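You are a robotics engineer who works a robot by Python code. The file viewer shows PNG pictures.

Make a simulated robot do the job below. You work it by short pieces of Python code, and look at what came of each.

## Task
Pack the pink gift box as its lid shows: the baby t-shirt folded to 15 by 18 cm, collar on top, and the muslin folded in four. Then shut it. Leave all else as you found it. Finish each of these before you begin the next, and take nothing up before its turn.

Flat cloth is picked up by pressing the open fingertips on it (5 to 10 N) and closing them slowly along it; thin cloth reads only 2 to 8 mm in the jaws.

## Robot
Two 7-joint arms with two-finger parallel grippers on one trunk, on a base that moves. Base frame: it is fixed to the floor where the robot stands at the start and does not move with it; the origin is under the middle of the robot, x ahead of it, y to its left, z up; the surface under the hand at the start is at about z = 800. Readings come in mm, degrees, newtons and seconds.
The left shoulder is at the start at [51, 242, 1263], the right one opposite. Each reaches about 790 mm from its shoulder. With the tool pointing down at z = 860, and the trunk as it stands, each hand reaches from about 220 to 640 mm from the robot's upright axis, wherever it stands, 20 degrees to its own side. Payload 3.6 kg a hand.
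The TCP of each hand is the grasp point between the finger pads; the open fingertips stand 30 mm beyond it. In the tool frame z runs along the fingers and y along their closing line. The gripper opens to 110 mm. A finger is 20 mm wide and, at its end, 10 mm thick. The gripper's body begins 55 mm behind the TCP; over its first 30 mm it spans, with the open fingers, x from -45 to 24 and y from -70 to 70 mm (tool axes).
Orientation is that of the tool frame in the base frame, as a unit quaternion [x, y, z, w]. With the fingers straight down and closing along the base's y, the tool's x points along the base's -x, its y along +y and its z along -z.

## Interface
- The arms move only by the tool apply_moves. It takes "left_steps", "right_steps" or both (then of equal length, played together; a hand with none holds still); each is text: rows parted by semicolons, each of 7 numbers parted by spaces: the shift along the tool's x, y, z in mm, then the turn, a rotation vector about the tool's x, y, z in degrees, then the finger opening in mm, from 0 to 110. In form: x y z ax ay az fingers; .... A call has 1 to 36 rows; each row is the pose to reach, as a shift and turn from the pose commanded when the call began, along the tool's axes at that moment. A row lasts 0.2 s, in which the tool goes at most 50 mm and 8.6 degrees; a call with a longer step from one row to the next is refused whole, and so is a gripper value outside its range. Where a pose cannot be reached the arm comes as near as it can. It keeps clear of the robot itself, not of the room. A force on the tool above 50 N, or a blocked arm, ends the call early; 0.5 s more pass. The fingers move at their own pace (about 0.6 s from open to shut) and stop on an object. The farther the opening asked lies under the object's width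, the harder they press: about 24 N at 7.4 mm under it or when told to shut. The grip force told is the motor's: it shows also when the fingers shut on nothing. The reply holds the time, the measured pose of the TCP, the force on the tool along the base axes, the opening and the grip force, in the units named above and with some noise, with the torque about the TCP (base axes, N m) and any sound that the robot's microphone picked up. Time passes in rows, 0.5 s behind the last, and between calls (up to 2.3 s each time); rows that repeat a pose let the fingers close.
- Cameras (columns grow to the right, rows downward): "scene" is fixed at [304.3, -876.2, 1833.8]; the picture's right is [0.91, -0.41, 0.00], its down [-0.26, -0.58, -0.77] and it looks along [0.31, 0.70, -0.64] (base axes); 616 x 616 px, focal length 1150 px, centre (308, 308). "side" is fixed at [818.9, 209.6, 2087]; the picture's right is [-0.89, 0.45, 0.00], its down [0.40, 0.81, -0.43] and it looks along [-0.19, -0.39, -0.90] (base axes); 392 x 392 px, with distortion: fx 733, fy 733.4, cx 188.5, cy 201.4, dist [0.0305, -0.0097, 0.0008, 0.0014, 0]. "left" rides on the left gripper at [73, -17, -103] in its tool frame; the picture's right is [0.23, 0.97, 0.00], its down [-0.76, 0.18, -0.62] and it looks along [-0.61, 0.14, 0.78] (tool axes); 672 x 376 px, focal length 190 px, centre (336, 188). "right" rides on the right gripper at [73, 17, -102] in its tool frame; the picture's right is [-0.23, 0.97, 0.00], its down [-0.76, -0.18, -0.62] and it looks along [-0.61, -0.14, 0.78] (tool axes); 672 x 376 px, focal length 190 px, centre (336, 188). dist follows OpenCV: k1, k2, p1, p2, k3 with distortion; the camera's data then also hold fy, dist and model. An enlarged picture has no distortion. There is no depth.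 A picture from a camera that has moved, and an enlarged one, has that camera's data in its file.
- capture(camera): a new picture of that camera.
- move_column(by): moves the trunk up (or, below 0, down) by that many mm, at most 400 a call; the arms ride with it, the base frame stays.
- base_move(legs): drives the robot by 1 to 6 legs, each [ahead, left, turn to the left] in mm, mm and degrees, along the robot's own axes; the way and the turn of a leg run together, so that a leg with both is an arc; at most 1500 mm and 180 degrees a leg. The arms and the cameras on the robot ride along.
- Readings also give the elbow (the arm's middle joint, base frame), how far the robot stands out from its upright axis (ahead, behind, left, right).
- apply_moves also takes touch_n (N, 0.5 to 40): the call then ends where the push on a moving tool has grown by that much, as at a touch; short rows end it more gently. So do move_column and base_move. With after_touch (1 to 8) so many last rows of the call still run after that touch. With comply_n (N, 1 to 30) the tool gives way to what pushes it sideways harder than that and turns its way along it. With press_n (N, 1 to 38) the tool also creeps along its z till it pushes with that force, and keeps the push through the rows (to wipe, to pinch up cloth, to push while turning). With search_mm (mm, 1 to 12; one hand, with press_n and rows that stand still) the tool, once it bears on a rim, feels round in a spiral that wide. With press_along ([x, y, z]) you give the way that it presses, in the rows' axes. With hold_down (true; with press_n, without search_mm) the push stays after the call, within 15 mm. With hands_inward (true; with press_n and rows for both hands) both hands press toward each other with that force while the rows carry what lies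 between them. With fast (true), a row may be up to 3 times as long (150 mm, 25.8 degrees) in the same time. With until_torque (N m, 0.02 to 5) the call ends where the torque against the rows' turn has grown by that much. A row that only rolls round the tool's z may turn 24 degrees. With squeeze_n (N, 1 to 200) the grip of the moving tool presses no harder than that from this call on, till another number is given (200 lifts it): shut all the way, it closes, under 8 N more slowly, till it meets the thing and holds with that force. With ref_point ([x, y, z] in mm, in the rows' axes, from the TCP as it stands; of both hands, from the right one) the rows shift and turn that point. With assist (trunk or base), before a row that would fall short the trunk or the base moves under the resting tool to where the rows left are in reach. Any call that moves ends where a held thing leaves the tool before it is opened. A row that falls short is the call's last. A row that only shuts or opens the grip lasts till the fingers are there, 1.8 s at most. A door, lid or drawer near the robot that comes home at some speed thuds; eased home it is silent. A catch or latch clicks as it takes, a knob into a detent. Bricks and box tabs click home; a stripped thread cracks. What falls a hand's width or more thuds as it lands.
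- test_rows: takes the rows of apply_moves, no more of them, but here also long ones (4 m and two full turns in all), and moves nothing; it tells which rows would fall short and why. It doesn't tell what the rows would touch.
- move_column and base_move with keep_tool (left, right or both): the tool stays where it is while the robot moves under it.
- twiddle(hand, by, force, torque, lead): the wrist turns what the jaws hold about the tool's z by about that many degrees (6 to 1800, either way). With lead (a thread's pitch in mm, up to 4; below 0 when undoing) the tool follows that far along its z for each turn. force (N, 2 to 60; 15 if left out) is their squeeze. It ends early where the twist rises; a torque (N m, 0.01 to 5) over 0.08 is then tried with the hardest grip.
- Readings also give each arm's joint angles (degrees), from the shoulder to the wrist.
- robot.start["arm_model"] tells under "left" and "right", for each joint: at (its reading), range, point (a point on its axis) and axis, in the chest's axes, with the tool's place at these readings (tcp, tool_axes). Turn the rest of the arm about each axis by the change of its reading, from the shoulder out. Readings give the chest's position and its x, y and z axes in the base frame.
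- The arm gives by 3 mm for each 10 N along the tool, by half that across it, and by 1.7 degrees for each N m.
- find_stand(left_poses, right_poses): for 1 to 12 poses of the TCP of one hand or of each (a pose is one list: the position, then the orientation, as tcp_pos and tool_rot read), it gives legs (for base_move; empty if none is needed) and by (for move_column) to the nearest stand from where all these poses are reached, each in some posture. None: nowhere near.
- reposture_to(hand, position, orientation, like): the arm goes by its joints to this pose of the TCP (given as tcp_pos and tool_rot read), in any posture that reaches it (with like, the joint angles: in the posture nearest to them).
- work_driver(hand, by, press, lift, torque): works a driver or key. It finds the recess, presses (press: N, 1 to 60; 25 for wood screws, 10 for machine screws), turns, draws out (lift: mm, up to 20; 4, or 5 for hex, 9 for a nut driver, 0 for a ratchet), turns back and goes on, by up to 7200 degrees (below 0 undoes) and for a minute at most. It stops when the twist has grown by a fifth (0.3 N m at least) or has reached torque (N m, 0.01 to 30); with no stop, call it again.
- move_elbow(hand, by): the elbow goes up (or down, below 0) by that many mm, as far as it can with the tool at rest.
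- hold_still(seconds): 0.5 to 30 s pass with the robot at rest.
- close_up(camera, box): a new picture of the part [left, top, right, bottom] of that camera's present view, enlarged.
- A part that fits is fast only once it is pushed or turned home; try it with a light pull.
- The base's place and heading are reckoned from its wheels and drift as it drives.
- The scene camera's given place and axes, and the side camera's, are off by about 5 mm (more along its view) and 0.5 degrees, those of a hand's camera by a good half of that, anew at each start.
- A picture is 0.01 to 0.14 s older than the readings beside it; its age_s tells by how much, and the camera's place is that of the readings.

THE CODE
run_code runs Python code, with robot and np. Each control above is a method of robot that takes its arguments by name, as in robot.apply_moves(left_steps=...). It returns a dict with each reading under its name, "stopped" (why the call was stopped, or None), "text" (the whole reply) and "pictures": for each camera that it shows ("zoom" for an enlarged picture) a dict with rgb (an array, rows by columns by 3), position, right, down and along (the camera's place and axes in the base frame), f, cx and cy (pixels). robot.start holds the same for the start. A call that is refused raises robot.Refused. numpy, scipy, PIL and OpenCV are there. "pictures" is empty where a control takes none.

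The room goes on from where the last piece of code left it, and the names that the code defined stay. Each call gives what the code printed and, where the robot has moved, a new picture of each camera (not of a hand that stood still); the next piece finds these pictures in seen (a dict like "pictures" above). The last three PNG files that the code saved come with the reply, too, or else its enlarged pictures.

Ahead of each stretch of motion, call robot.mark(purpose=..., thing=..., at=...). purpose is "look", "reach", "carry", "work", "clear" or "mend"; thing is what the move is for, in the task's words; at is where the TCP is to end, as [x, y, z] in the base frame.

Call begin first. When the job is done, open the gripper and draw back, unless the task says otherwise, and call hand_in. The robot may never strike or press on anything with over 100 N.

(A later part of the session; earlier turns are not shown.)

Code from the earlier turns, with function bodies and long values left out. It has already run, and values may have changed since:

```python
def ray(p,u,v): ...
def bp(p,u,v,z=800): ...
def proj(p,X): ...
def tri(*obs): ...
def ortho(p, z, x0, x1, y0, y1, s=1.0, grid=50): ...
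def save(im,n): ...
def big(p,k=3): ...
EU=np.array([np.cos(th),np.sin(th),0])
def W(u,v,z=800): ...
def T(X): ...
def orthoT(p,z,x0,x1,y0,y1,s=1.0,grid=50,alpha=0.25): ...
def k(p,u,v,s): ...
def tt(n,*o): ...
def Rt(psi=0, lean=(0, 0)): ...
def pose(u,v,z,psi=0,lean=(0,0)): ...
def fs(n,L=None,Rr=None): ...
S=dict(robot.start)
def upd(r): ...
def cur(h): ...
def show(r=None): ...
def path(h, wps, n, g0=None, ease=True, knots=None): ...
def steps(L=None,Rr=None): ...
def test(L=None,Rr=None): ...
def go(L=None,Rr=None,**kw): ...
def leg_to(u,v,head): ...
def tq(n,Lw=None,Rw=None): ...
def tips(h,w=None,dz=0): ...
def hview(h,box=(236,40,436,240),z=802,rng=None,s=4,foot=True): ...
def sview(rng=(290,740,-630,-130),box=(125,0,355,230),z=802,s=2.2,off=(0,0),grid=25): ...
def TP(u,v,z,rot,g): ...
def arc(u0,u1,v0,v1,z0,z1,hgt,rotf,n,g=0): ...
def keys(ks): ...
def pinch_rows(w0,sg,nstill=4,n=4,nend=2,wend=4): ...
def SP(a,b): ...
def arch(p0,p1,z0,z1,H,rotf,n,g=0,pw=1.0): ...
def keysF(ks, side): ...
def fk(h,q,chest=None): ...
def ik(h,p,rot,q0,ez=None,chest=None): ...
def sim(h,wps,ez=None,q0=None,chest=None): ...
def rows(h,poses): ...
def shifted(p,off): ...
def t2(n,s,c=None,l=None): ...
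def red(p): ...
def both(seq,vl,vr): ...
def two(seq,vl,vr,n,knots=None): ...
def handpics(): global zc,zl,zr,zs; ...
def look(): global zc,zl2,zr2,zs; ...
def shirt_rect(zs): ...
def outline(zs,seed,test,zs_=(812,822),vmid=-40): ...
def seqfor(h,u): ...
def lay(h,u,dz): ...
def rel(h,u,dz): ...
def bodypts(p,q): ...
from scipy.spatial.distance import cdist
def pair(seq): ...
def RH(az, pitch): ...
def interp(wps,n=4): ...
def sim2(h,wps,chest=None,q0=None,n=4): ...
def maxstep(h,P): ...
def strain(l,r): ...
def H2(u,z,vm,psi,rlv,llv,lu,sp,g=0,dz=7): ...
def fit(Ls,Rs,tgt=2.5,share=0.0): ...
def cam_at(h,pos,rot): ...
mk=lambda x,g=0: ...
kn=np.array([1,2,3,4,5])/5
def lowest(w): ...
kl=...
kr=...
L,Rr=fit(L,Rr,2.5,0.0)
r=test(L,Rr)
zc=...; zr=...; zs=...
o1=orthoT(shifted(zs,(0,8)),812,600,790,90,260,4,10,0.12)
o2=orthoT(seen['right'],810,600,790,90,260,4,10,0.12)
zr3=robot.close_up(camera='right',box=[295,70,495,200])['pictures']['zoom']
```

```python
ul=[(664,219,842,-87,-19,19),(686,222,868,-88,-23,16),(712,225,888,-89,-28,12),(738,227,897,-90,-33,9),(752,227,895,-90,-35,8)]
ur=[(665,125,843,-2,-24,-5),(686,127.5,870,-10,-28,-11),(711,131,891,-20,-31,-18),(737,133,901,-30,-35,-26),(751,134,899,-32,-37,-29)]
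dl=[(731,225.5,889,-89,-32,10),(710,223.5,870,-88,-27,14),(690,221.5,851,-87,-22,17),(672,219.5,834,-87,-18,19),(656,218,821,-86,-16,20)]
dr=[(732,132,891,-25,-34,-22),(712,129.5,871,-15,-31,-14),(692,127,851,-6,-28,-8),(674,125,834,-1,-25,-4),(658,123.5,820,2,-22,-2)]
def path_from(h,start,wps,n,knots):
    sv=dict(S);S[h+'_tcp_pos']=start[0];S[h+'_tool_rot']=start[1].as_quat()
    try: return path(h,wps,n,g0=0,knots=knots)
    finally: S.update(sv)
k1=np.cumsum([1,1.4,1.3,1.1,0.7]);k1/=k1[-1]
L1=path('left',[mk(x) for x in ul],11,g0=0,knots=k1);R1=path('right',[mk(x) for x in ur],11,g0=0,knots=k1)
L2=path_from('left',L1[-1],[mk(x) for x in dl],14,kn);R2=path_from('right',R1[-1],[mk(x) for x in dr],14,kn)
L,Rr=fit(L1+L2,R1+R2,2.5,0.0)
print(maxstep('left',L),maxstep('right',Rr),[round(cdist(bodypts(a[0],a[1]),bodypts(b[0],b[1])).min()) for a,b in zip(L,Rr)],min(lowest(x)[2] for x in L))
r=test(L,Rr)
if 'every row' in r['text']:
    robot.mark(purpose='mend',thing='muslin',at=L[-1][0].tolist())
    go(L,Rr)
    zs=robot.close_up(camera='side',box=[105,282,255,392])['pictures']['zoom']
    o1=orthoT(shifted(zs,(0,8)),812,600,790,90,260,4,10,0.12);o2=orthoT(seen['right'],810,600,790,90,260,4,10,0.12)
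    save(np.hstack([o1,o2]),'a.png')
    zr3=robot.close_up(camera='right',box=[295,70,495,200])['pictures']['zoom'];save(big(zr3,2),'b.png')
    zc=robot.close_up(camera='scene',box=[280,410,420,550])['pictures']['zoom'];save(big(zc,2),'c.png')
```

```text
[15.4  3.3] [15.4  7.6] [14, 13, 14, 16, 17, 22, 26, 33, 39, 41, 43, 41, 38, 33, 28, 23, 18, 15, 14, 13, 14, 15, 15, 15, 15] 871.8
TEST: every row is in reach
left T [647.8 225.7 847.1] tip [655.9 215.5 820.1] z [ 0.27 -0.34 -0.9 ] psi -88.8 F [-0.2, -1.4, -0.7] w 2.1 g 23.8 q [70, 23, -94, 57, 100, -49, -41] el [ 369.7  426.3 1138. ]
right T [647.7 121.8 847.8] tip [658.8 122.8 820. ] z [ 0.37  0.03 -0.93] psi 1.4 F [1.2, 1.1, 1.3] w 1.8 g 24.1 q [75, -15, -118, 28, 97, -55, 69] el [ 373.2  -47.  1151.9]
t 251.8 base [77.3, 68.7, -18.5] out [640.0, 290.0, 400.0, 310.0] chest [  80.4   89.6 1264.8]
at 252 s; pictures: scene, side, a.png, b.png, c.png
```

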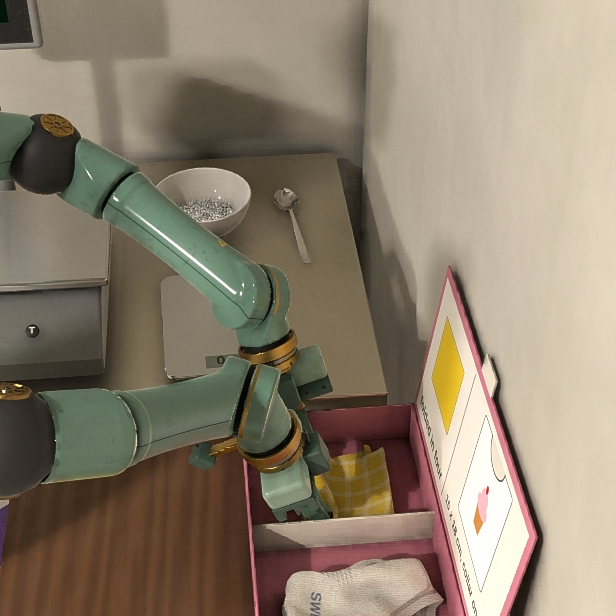

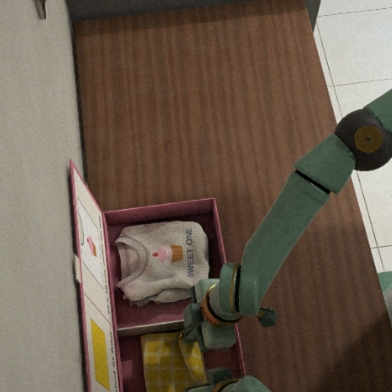

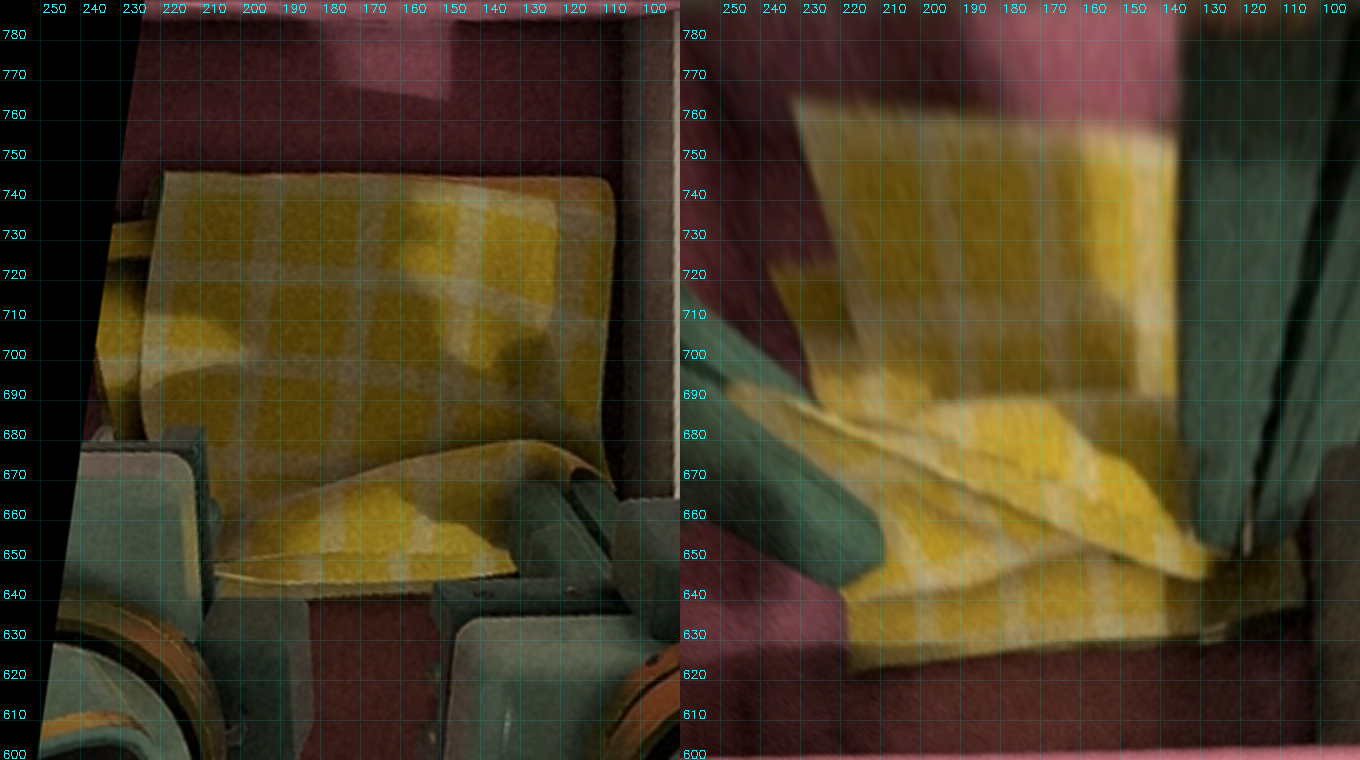

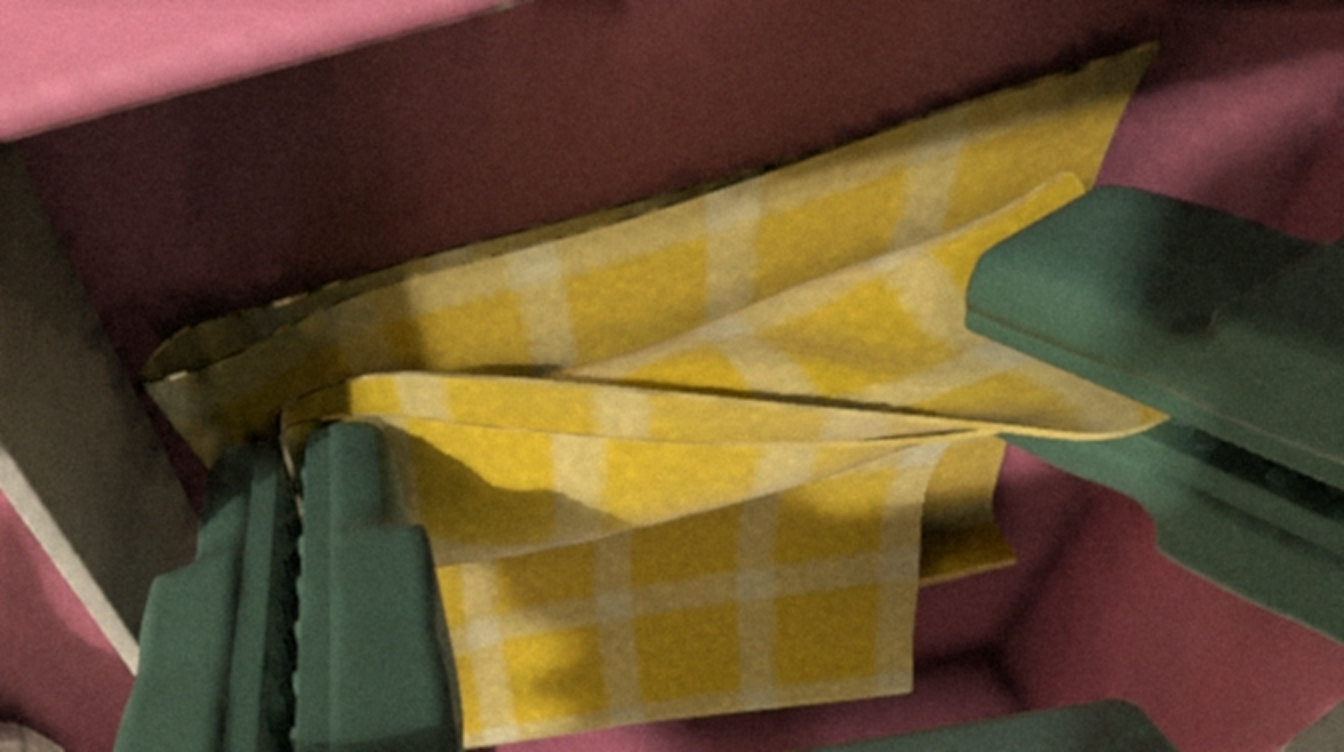

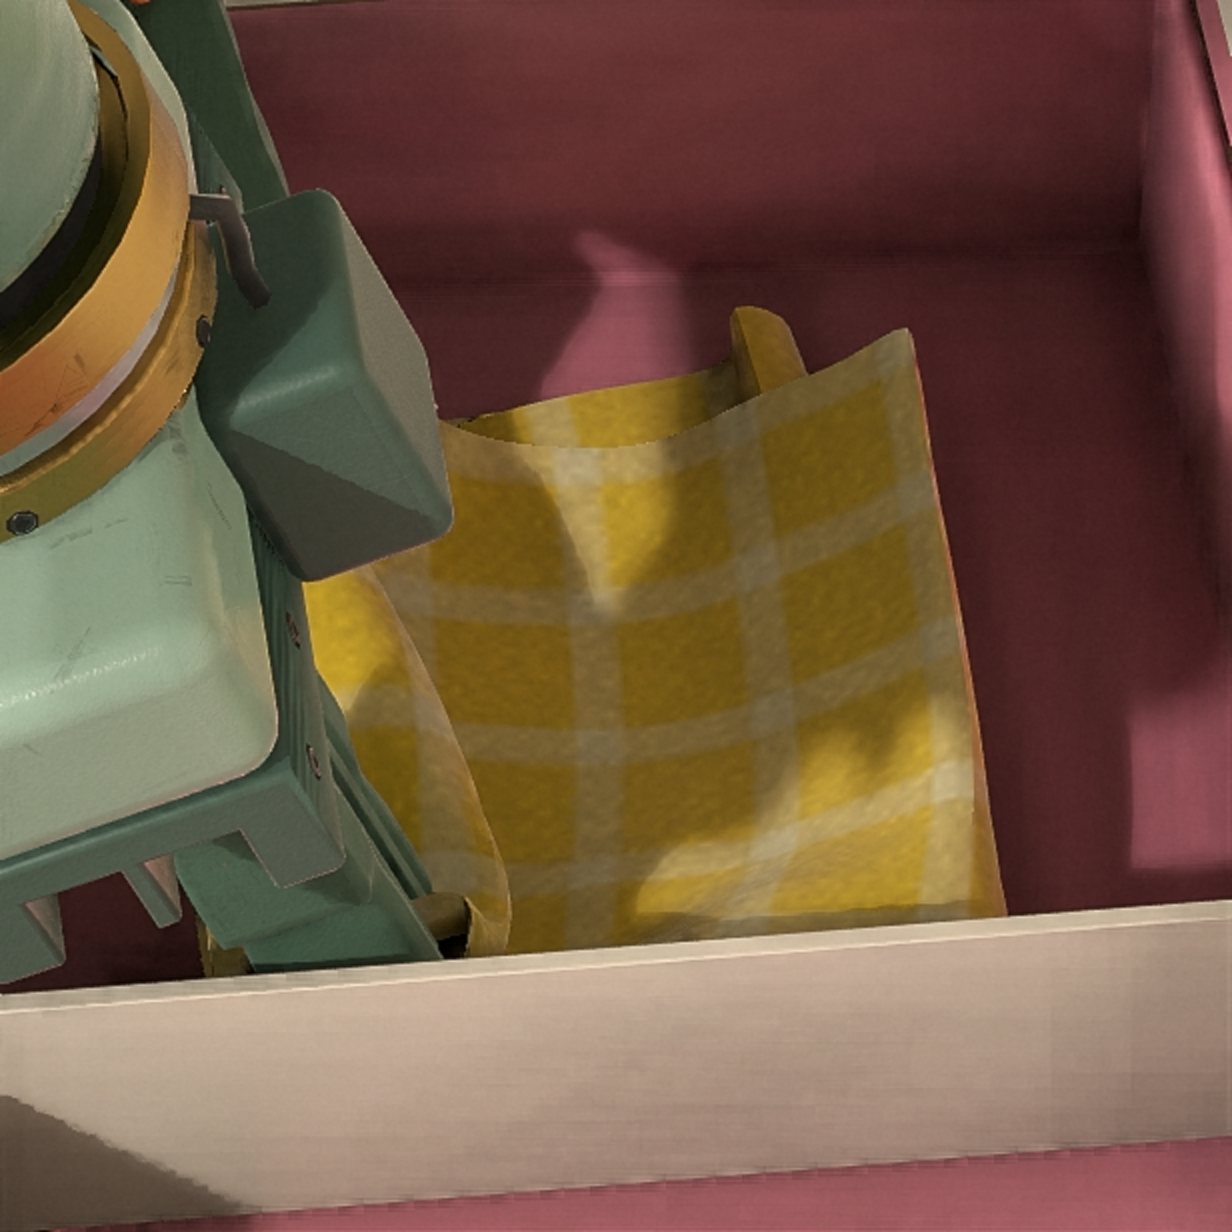

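```python
ul=[(668,219.5,840,-87,-19,19),(692,222,862,-88,-24,16),(722,225,879,-89,-31,12),(748,227,878,-90,-37,9),(762,227,864,-90,-40,8)]
ur=[(670,125,842,-2,-25,-5),(694,127.5,864,-9,-30,-11),(724,131,881,-17,-36,-17),(751,133,879,-23,-42,-23),(766,134,862,-25,-46,-26)]
dl=[(737,225.5,868,-89,-35,10),(712,223.5,862,-88,-28,14),(690,221.5,848,-87,-22,17),(672,219.5,834,-87,-18,19),(656,218,821,-86,-16,20)]
dr=[(741,132,867,-20,-41,-21),(716,129.5,861,-13,-34,-14),(694,127,848,-6,-29,-8),(675,125,834,-1,-25,-4),(659,123.5,820,2,-22,-2)]
k1=np.cumsum([1,1.3,1.3,1.1,0.9]);k1/=k1[-1]
L1=path('left',[mk(x) for x in ul],12,g0=0,knots=k1);R1=path('right',[mk(x) for x in ur],12,g0=0,knots=k1)
L2=path_from('left',L1[-1],[mk(x) for x in dl],14,kn);R2=path_from('right',R1[-1],[mk(x) for x in dr],14,kn)
L,Rr=fit(L1+L2,R1+R2,2.5,0.0)
print(maxstep('left',L),maxstep('right',Rr),[round(cdist(bodypts(a[0],a[1]),bodypts(b[0],b[1])).min()) for a,b in zip(L,Rr)])
print('lowest',[lowest(x).round().tolist() for x in (L[11],Rr[11],L[14],Rr[14])],'right cam',T(Rr[11][0]+Rr[11][1].apply([73,17,-102])))
r=test(L,Rr)
q=sim2('right',[cur('right')+(0,)]+Rr[2::3],n=2)
```

```text
[14.8  3.8] [14.6  5.6] [15, 14, 14, 15, 16, 18, 21, 24, 28, 29, 30, 31, 30, 28, 26, 22, 20, 16, 14, 14, 14, 14, 15, 15, 15, 15]
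lowest [[655.0, 258.0, 880.0], [680.0, 61.0, 857.0], [636.0, 258.0, 891.0], [662.0, 57.0, 874.0]] right cam [625.3 134.1 919. ]
TEST: right hand would fall short: row 11, 12, 13 (row 11: the arm is stretched; short by 6.0 mm and 1.0 degrees; another posture of the arm reaches the last pose; with assist the robot looks for a place from which the rows are in reach)
[658.8 122.8 820. ] [  75  -15 -118   27   97  -55   68] err 0.0 elbow [ 372.1  -45.2 1150.4]
[671.6 125.3 844.1] [  80  -10 -119   39   92  -50   80] err 0.0 elbow [ 389.   -72.5 1171.8]
[705.  128.9 872.1] [  82   -6 -119   42   85  -38   90] err 0.0 elbow [ 396.9  -93.5 1181.7]
[746.4 132.6 879.9] [  77   -8 -116   30   82  -22   87] err 0.0 elbow [ 387.   -83.7 1157.5]
[766. 134. 862.] [ 68 -14 -96  11  92 -13  52] err 9.7 elbow [ 361.9  -49.5 1125.1]
[745.7 132.4 867.1] [ 69 -22 -87  -4 100 -22  34] err 0.0 elbow [ 350.1   -6.7 1142.6]
[715.  129.4 860.7] [ 70 -29 -90 -12  96 -35  37] err 0.0 elbow [ 335.7   24.4 1155.8]
[686.1 126.2 842.5] [ 70 -30 -94 -10  90 -46  42] err 0.0 elbow [ 329.9   29.4 1151.6]
[666.4 124.3 826.8] [ 69 -29 -96  -6  88 -52  44] err 0.0 elbow [ 329.    26.9 1146. ]
at 252 s; pictures: scene, side
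```

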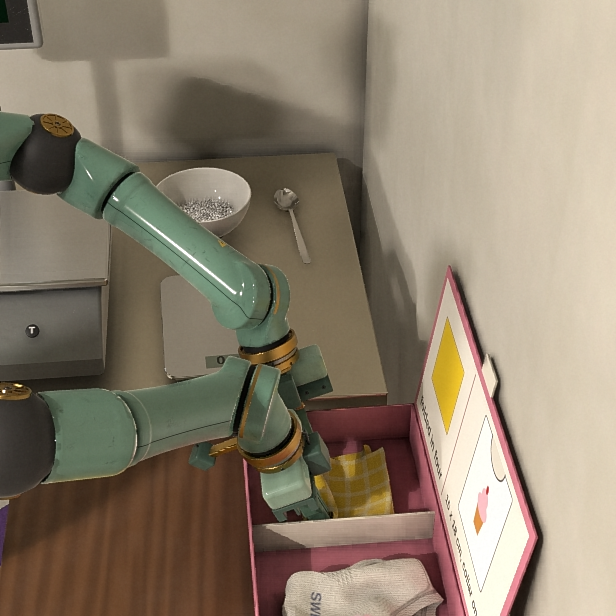

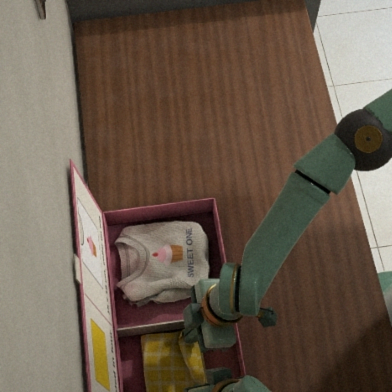

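```python
robot.mark(purpose='mend',thing='muslin',at=cur('left')[0].tolist())
r=upd(robot.move_column(by=-115,keep_tool='both'));show(r)
ul=[(668,219.5,840,-87,-18,19),(692,222,862,-88,-23,16),(722,225,879,-89,-29,12),(748,227,878,-90,-34,9),(763,227,864,-90,-36,8)]
ur=[(670,125,842,-2,-23,-5),(694,127.5,864,-9,-27,-11),(724,131,881,-17,-32,-17),(752,133,879,-23,-37,-22),(768,134,863,-25,-39,-24)]
dl=[(737,225.5,868,-89,-32,10),(712,223.5,862,-88,-26,14),(690,221.5,848,-87,-21,17),(672,219.5,834,-87,-18,19),(656,218,821,-86,-16,20)]
dr=[(742,132,867,-20,-35,-20),(716,129.5,861,-13,-28,-14),(694,127,848,-6,-22,-8),(675,125,834,-1,-16,-4),(659,123.5,820,2,-12,-2)]
L1=path('left',[mk(x) for x in ul],12,g0=0,knots=k1);R1=path('right',[mk(x) for x in ur],12,g0=0,knots=k1)
L2=path_from('left',L1[-1],[mk(x) for x in dl],14,kn);R2=path_from('right',R1[-1],[mk(x) for x in dr],14,kn)
L,Rr=fit(L1+L2,R1+R2,2.5,0.0)
print(maxstep('left',L),maxstep('right',Rr),[round(cdist(bodypts(a[0],a[1]),bodypts(b[0],b[1])).min()) for a,b in zip(L,Rr)])
print('lowest',[lowest(x).round().tolist() for x in (L[11],Rr[11],L[14],Rr[14])])
r=test(L,Rr)
q=sim2('right',[cur('right')+(0,)]+Rr[2::3],n=2)
```

```text
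left T [647.5 226.1 848.3] tip [655.6 215.9 821.3] z [ 0.27 -0.34 -0.9 ] psi -88.7 F [0.1, -1.1, -0.5] w 2.1 g 23.9 q [89, 36, -96, 86, 98, -60, -19] el [ 397.7  490.5 1089. ]
right T [647.8 121.6 848.2] tip [658.9 122.8 820.4] z [ 0.37  0.04 -0.93] psi 1.8 F [1.0, 0.3, 0.8] w 1.8 g 23.8 q [103, -2, -119, 68, 99, -64, 94] el [ 445.1 -113.7 1145. ]
t 254.2 base [77.3, 68.7, -18.5] out [640.0, 290.0, 470.0, 300.0] chest [ 114.9   89.6 1149.5]
[15.   3.4] [14.8  5.4] [15, 14, 14, 16, 16, 19, 21, 25, 26, 28, 28, 29, 27, 26, 24, 22, 19, 17, 16, 14, 14, 14, 13, 14, 14, 14]
lowest [[658.0, 259.0, 888.0], [683.0, 60.0, 871.0], [638.0, 258.0, 897.0], [666.0, 56.0, 885.0]]
TEST: every row is in reach
[658.9 122.8 820.4] [ 103   -2 -119   68   99  -64   93] err 0.0 elbow [ 445.3 -113.4 1144.5]
[671.6 125.3 844.1] [ 105    0 -118   69   98  -62   96] err 0.0 elbow [ 446.3 -124.5 1155.3]
[704.9 128.9 872.2] [ 105    4 -115   69   91  -53  103] err 0.0 elbow [ 447.4 -145.1 1158.4]
[747.2 132.6 879.8] [ 101    5 -113   64   81  -41  109] err 0.0 elbow [ 447.6 -152.8 1139.1]
[768. 134. 863.] [  97    4 -113   57   76  -33  109] err 0.0 elbow [ 446.1 -145.4 1115.8]
[746.9 132.4 867.1] [ 100    5 -114   63   80  -40  108] err 0.0 elbow [ 447.4 -149.5 1132. ]
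[715.  129.4 860.7] [ 102    2 -114   64   94  -53   98] err 0.0 elbow [ 447.4 -138.4 1143.2]
[686.1 126.2 842.5] [ 101   -1 -113   59  105  -65   88] err 0.0 elbow [ 445.6 -116.8 1138. ]
[666.4 124.3 826.8] [  99   -4 -113   56  111  -72   82] err 0.0 elbow [ 443.5 -103.9 1128.4]
at 254 s; pictures: scene, side
```

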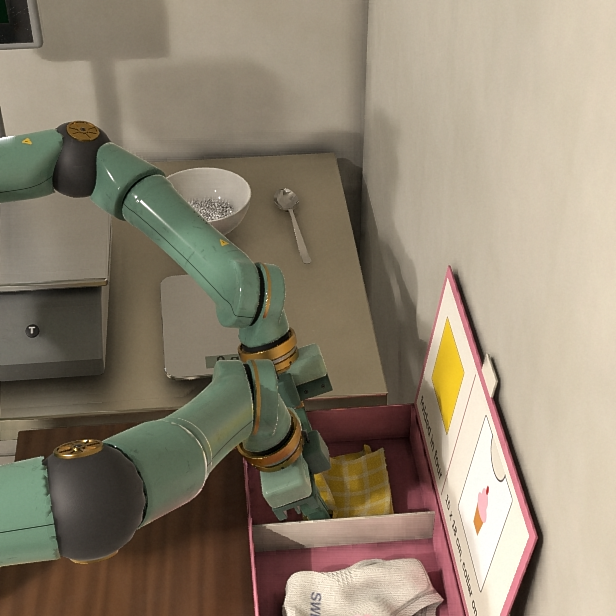

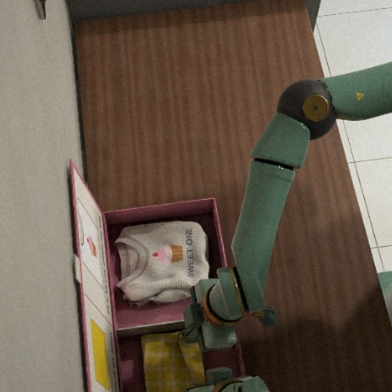

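```python
ur=[(670,125,842,-2,-22,-5),(694,127.5,864,-9,-24,-11),(724,131,881,-17,-28,-17),(752,133,879,-23,-32,-22),(768,134,863,-25,-33,-24)]
L1=path('left',[mk(x) for x in ul],12,g0=0,knots=k1);R1=path('right',[mk(x) for x in ur],12,g0=0,knots=k1)
L,Rr=fit(L1,R1,2.5,0.0)
r=test(L,Rr)
if 'every row' in r['text']:
    robot.mark(purpose='mend',thing='muslin',at=L[-1][0].tolist())
    go(L,Rr)
    zl=robot.close_up(camera='left',box=[116,60,396,240])['pictures']['zoom']
    zr=robot.close_up(camera='right',box=[100,0,420,220])['pictures']['zoom']
    save(np.vstack([big(zl,2),big(zr,2)]),'a.png')
    zs=robot.close_up(camera='side',box=[105,302,225,392])['pictures']['zoom'];save(big(zs,2),'b.png')
    save(orthoT(seen['right'],807,600,800,90,270,3.5,10,0.12),'c.png')
```

```text
TEST: every row is in reach
left T [745.4 230.  887.5] tip [763.  226.2 863.5] z [ 0.59 -0.13 -0.8 ] psi -92.4 F [0.2, -0.1, -0.1] w 2.1 g 23.9 q [93, 26, -97, 73, 75, -59, -14] el [ 423.1  443.2 1101. ]
right T [751.9 122.6 884.7] tip [767.7 134.1 862. ] z [ 0.53  0.38 -0.76] psi -31.1 F [1.0, -0.8, 1.3] w 1.8 g 24.4 q [96, 2, -109, 51, 94, -39, 92] el [ 445.7 -137.6 1111.9]
t 257.2 base [77.3, 68.7, -18.5] out [730.0, 290.0, 420.0, 310.0] chest [ 115.6   89.3 1148.6]
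at 257 s; pictures: scene, right, left, side, a.png, b.png, c.png
```

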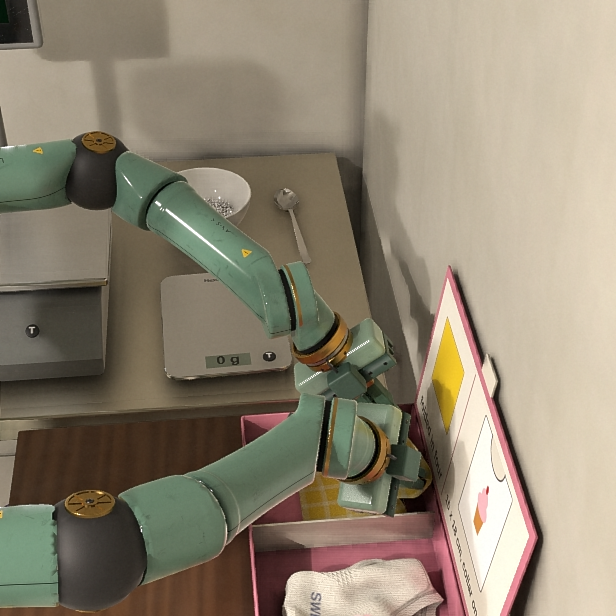

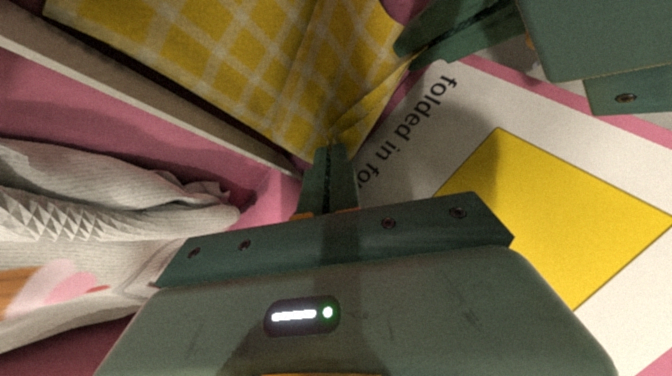

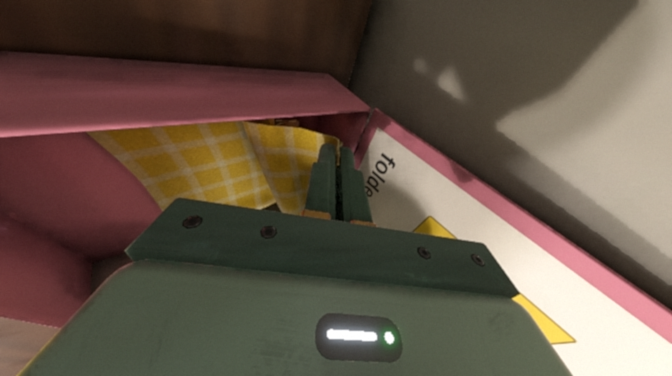

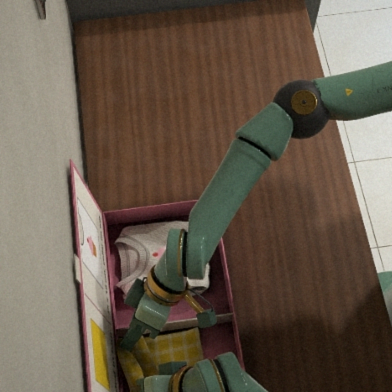

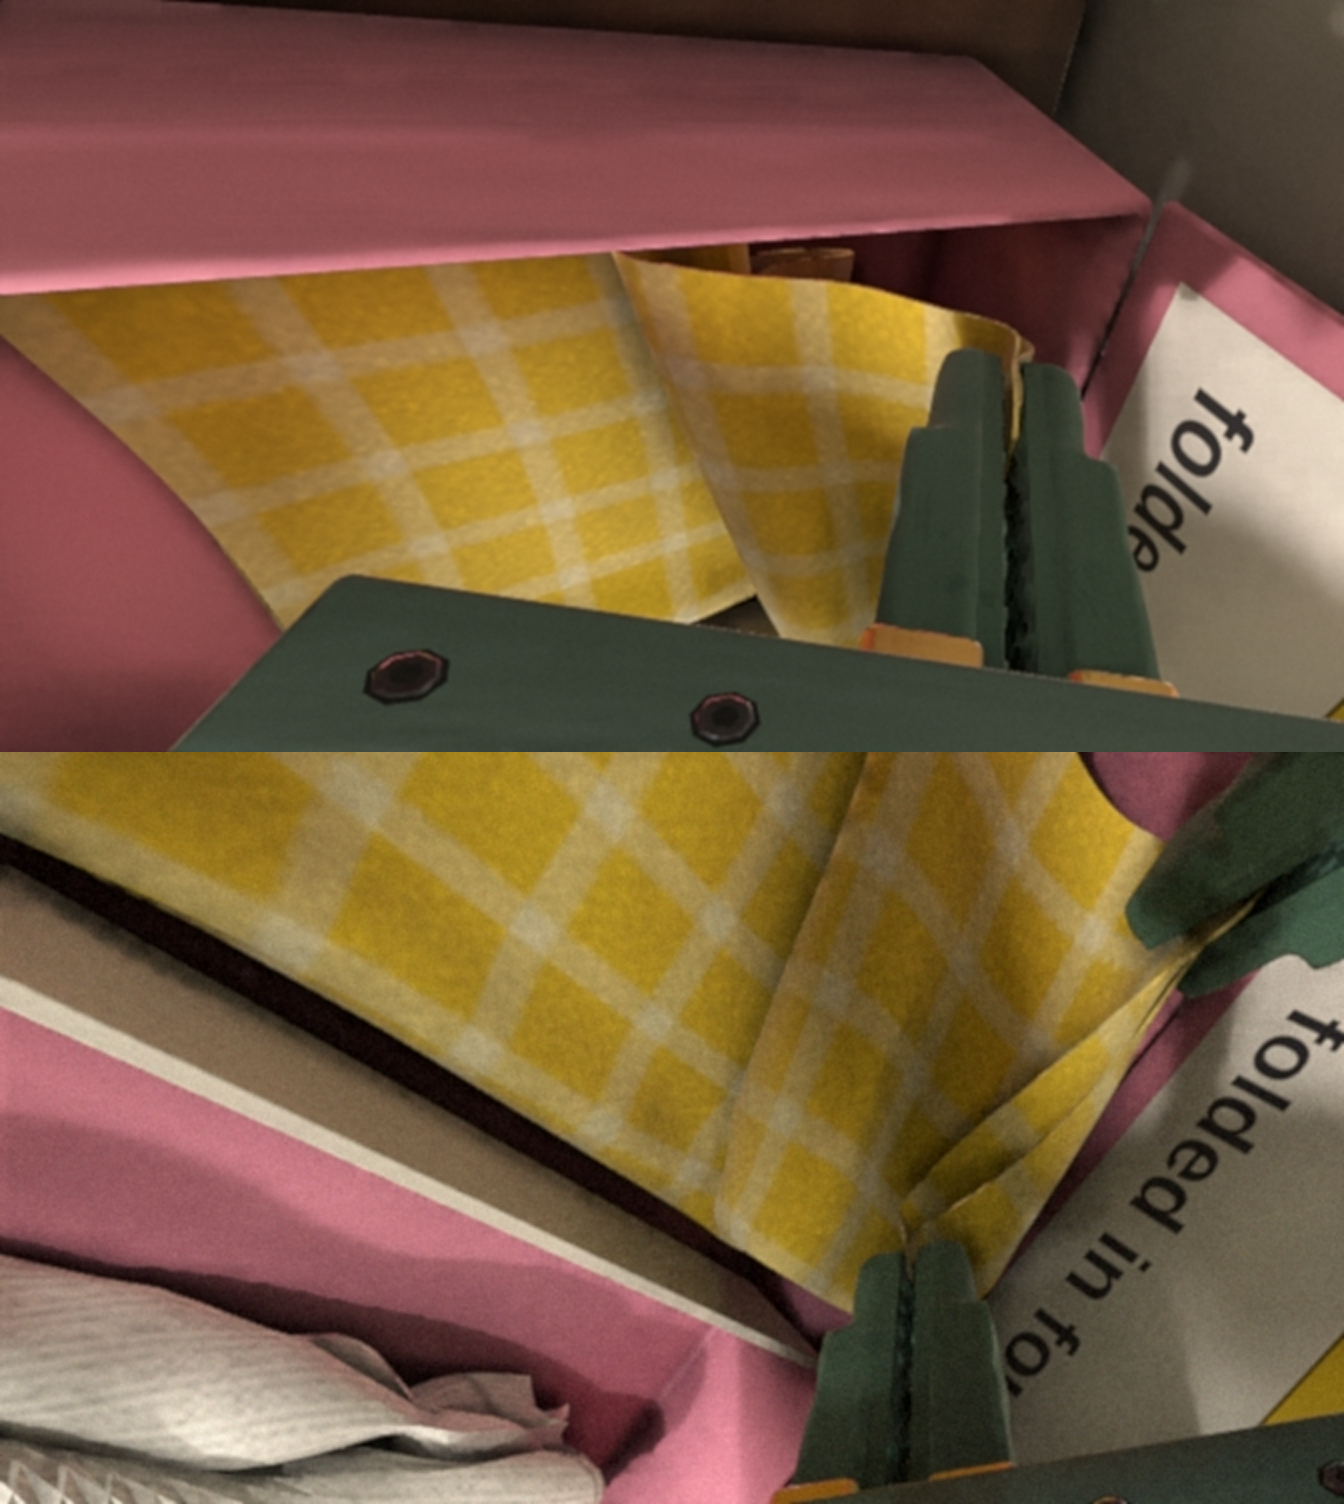

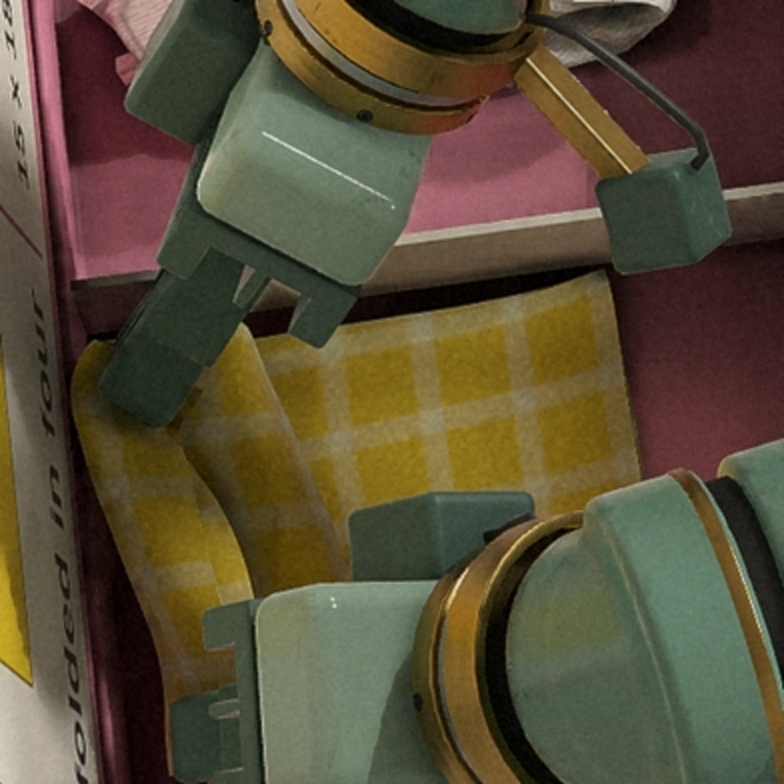

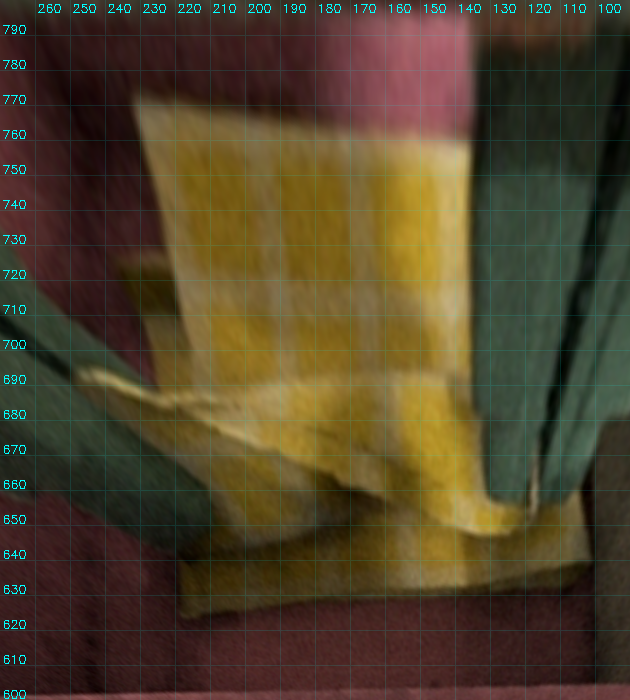

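```python
ul=[(748,227,900,-89,-33,7),(728,226,940,-88,-29,5),(714,225,960,-87,-26,5)]
ur=[(756,134,903,-33,-30,-29),(738,133,946,-42,-26,-35),(724,132,967,-47,-24,-38)]
dl=[(730,226,940,-87,-28,5),(746,227,918,-87,-31,6),(759,228,896,-87,-33,7),(762,228,878,-87,-34,8)]
dr=[(741,133,946,-43,-26,-36),(757,134,924,-38,-29,-33),(770,135,901,-33,-31,-29),(773,135,882,-28,-32,-26)]
L1=path('left',[mk(x) for x in ul],9,g0=0,knots=[.36,.77,1]);R1=path('right',[mk(x) for x in ur],9,g0=0,knots=[.36,.77,1])
L2=path_from('left',L1[-1],[mk(x) for x in dl],11,[.26,.53,.8,1]);R2=path_from('right',R1[-1],[mk(x) for x in dr],11,[.26,.53,.8,1])
L,Rr=fit(L1+L2,R1+R2,2.5,0.0)
print(maxstep('left',L),maxstep('right',Rr))
r=test(L,Rr)
if 'every row' in r['text']:
    robot.mark(purpose='mend',thing='muslin',at=L[-1][0].tolist())
    r=go(L,Rr)
    zl=robot.close_up(camera='left',box=[100,60,400,240])['pictures']['zoom']
    zr=robot.close_up(camera='right',box=[60,0,420,220])['pictures']['zoom']
    save(np.vstack([big(zl,2),big(zr,2)]),'a.png')
    zs=robot.close_up(camera='side',box=[105,302,225,392])['pictures']['zoom'];save(big(zs,2),'b.png')
    save(np.hstack([orthoT(zl,807,600,800,90,270,3.5,10,0.12),orthoT(zr,807,600,800,90,270,3.5,10,0.12)]),'c.png')
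```

```text
[15.8  1.6] [16.   4.6]
TEST: every row is in reach
left T [746.1 230.1 902.7] tip [762.7 226.2 878. ] z [ 0.55 -0.13 -0.82] psi -89.8 F [0.5, -0.9, 0.0] w 2.1 g 23.7 q [94, 26, -95, 72, 80, -62, -14] el [ 424.8  441.5 1109.9]
right T [758.  121.7 904. ] tip [773.2 134.2 881.4] z [ 0.51  0.42 -0.75] psi -33.4 F [1.1, -0.3, 1.5] w 1.8 g 24.2 q [96, 3, -104, 50, 98, -41, 90] el [ 445.5 -140.1 1114. ]
t 261.6 base [77.3, 68.7, -18.5] out [740.0, 290.0, 420.0, 310.0] chest [ 115.1   89.3 1150.1]
at 262 s; pictures: scene, right, left, side, a.png, b.png, c.png
```

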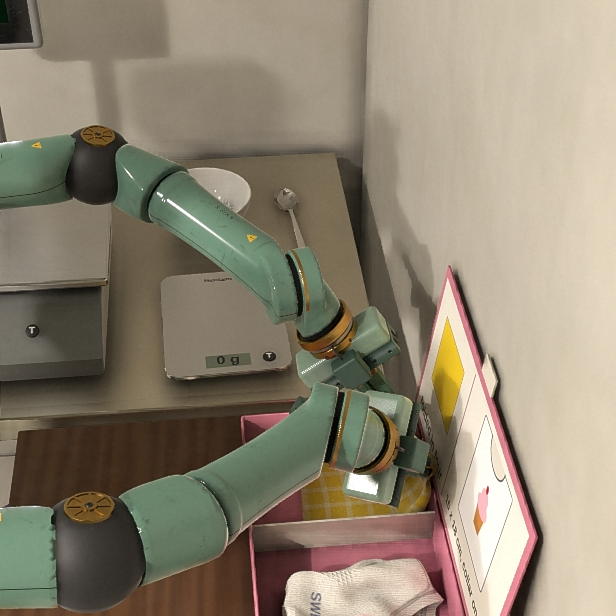

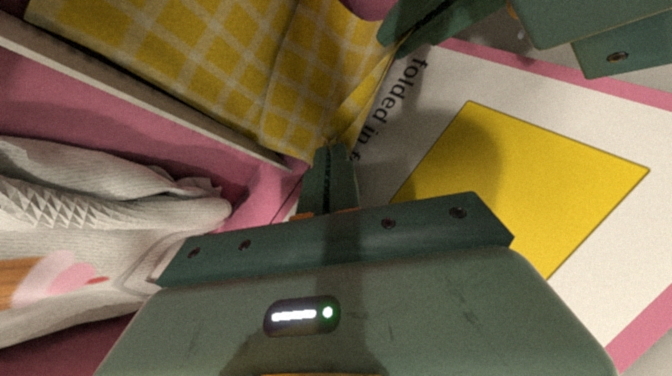

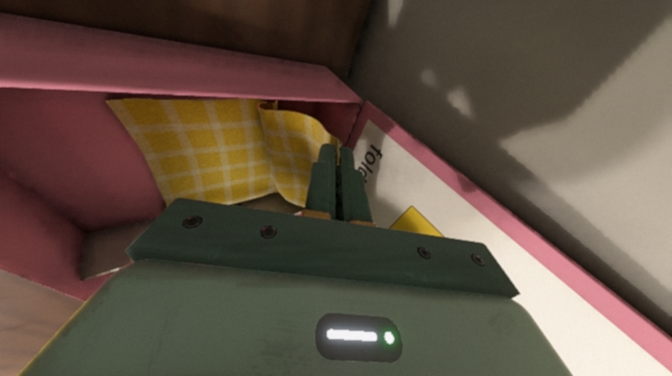

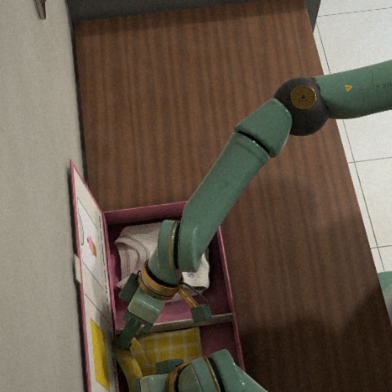

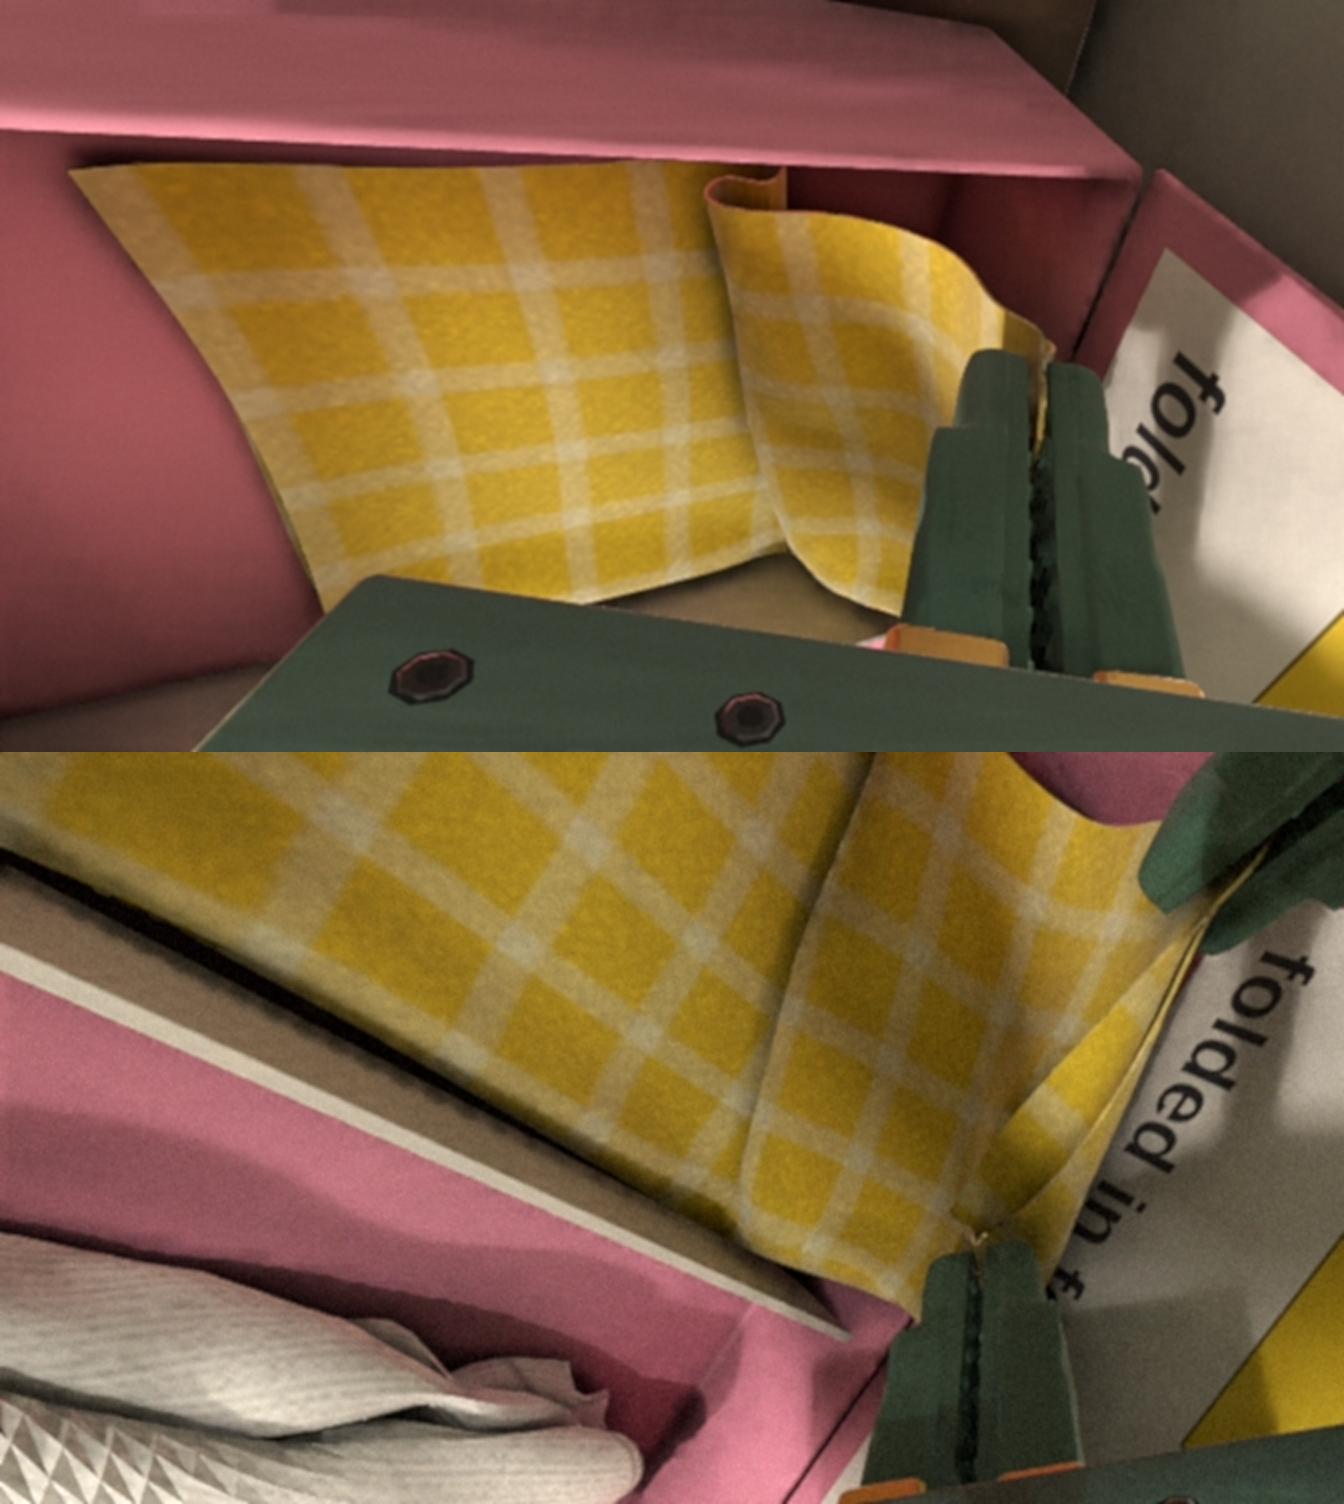

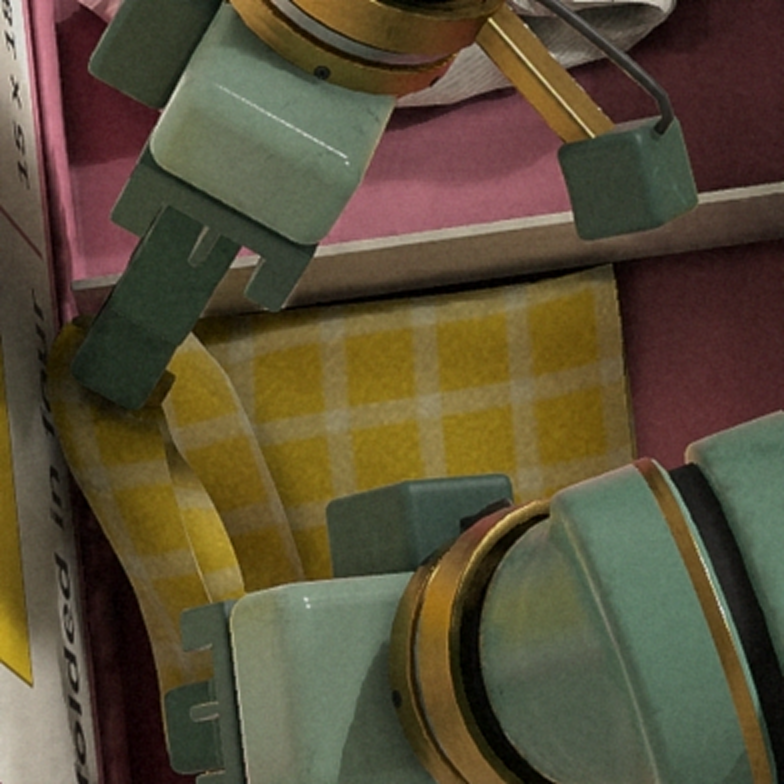

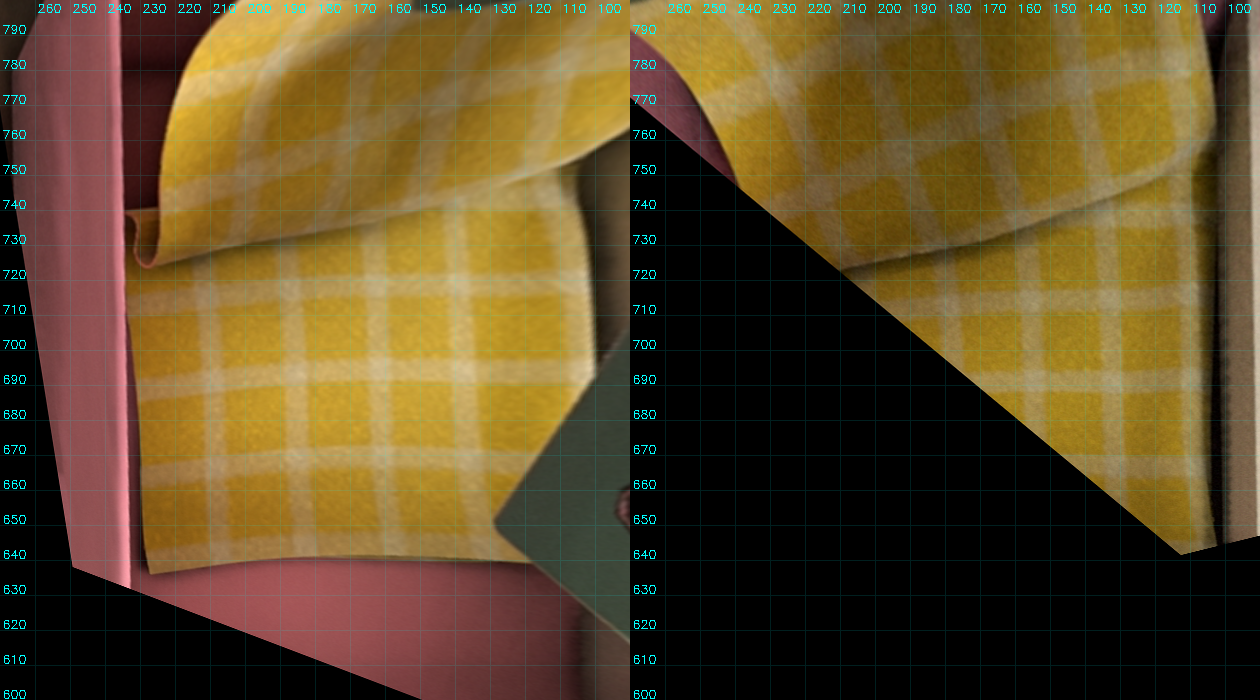

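```python
ul=[(750,227,905,-89,-32,7),(735,226,934,-89,-30,5),(722,225,951,-89,-28,5)]
ur=[(756,134,911,-35,-30,-30),(738,133,941,-42,-28,-35),(724,132,959,-46,-27,-37)]
dl=[(741,226,932,-89,-30,5),(761,226,912,-89,-33,6),(779,226,894,-89,-35,6)]
dr=[(743,133,940,-45,-29,-36),(762,133,921,-43,-32,-35),(779,133,903,-42,-35,-34)]
L1=path('left',[mk(x) for x in ul],8,g0=0,knots=[.36,.75,1]);R1=path('right',[mk(x) for x in ur],8,g0=0,knots=[.36,.75,1])
L2=path_from('left',L1[-1],[mk(x) for x in dl],10,[.33,.67,1]);R2=path_from('right',R1[-1],[mk(x) for x in dr],10,[.33,.67,1])
L,Rr=fit(L1+L2,R1+R2,2.5,0.0)
def lidgap(w):
    P=np.vstack([bodypts(w[0],w[1]),w[0]+w[1].apply([[x,y,30] for x in (-10,10) for y in (-11,11)])])
    return round(float((789+0.15*(P[:,2]-854)-P@EU).min()),1)
print(maxstep('left',L),maxstep('right',Rr),'lid gap',min(map(lidgap,L)),min(map(lidgap,Rr)))
r=test(L,Rr)
if 'every row' in r['text']:
    robot.mark(purpose='mend',thing='muslin',at=L[-1][0].tolist())
    r=go(L,Rr)
    zl=robot.close_up(camera='left',box=[90,60,400,240])['pictures']['zoom']
    zr=robot.close_up(camera='right',box=[40,0,420,220])['pictures']['zoom']
    save(np.vstack([big(zl,2),big(zr,2)]),'a.png')
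    zs=robot.close_up(camera='side',box=[105,302,225,392])['pictures']['zoom'];save(big(zs,2),'b.png')
    save(np.hstack([orthoT(zl,807,600,800,90,270,3.5,10,0.12),orthoT(zr,807,600,800,90,270,3.5,10,0.12)]),'c.png')
```

```text
[13.4  1.2] [13.9  4.1] lid gap 7.6 6.7
TEST: every row is in reach
left T [761.1 229.8 918.3] tip [778.3 226.7 893.9] z [ 0.57 -0.1  -0.81] psi -91.2 F [0.0, -1.0, -0.2] w 2.1 g 24.1 q [96, 24, -96, 68, 81, -63, -17] el [ 429.9  429.8 1118. ]
right T [761.6 118.1 923.1] tip [777.9 133.7 903.3] z [ 0.54  0.52 -0.66] psi -43.4 F [1.7, -0.1, 1.4] w 2.1 g 23.9 q [96, 8, -103, 55, 97, -32, 101] el [ 446.  -167.1 1114. ]
t 265.8 base [77.3, 68.7, -18.5] out [740.0, 290.0, 410.0, 330.0] chest [ 115.4   89.4 1148.9]
at 266 s; pictures: scene, right, left, side, a.png, b.png, c.png
```

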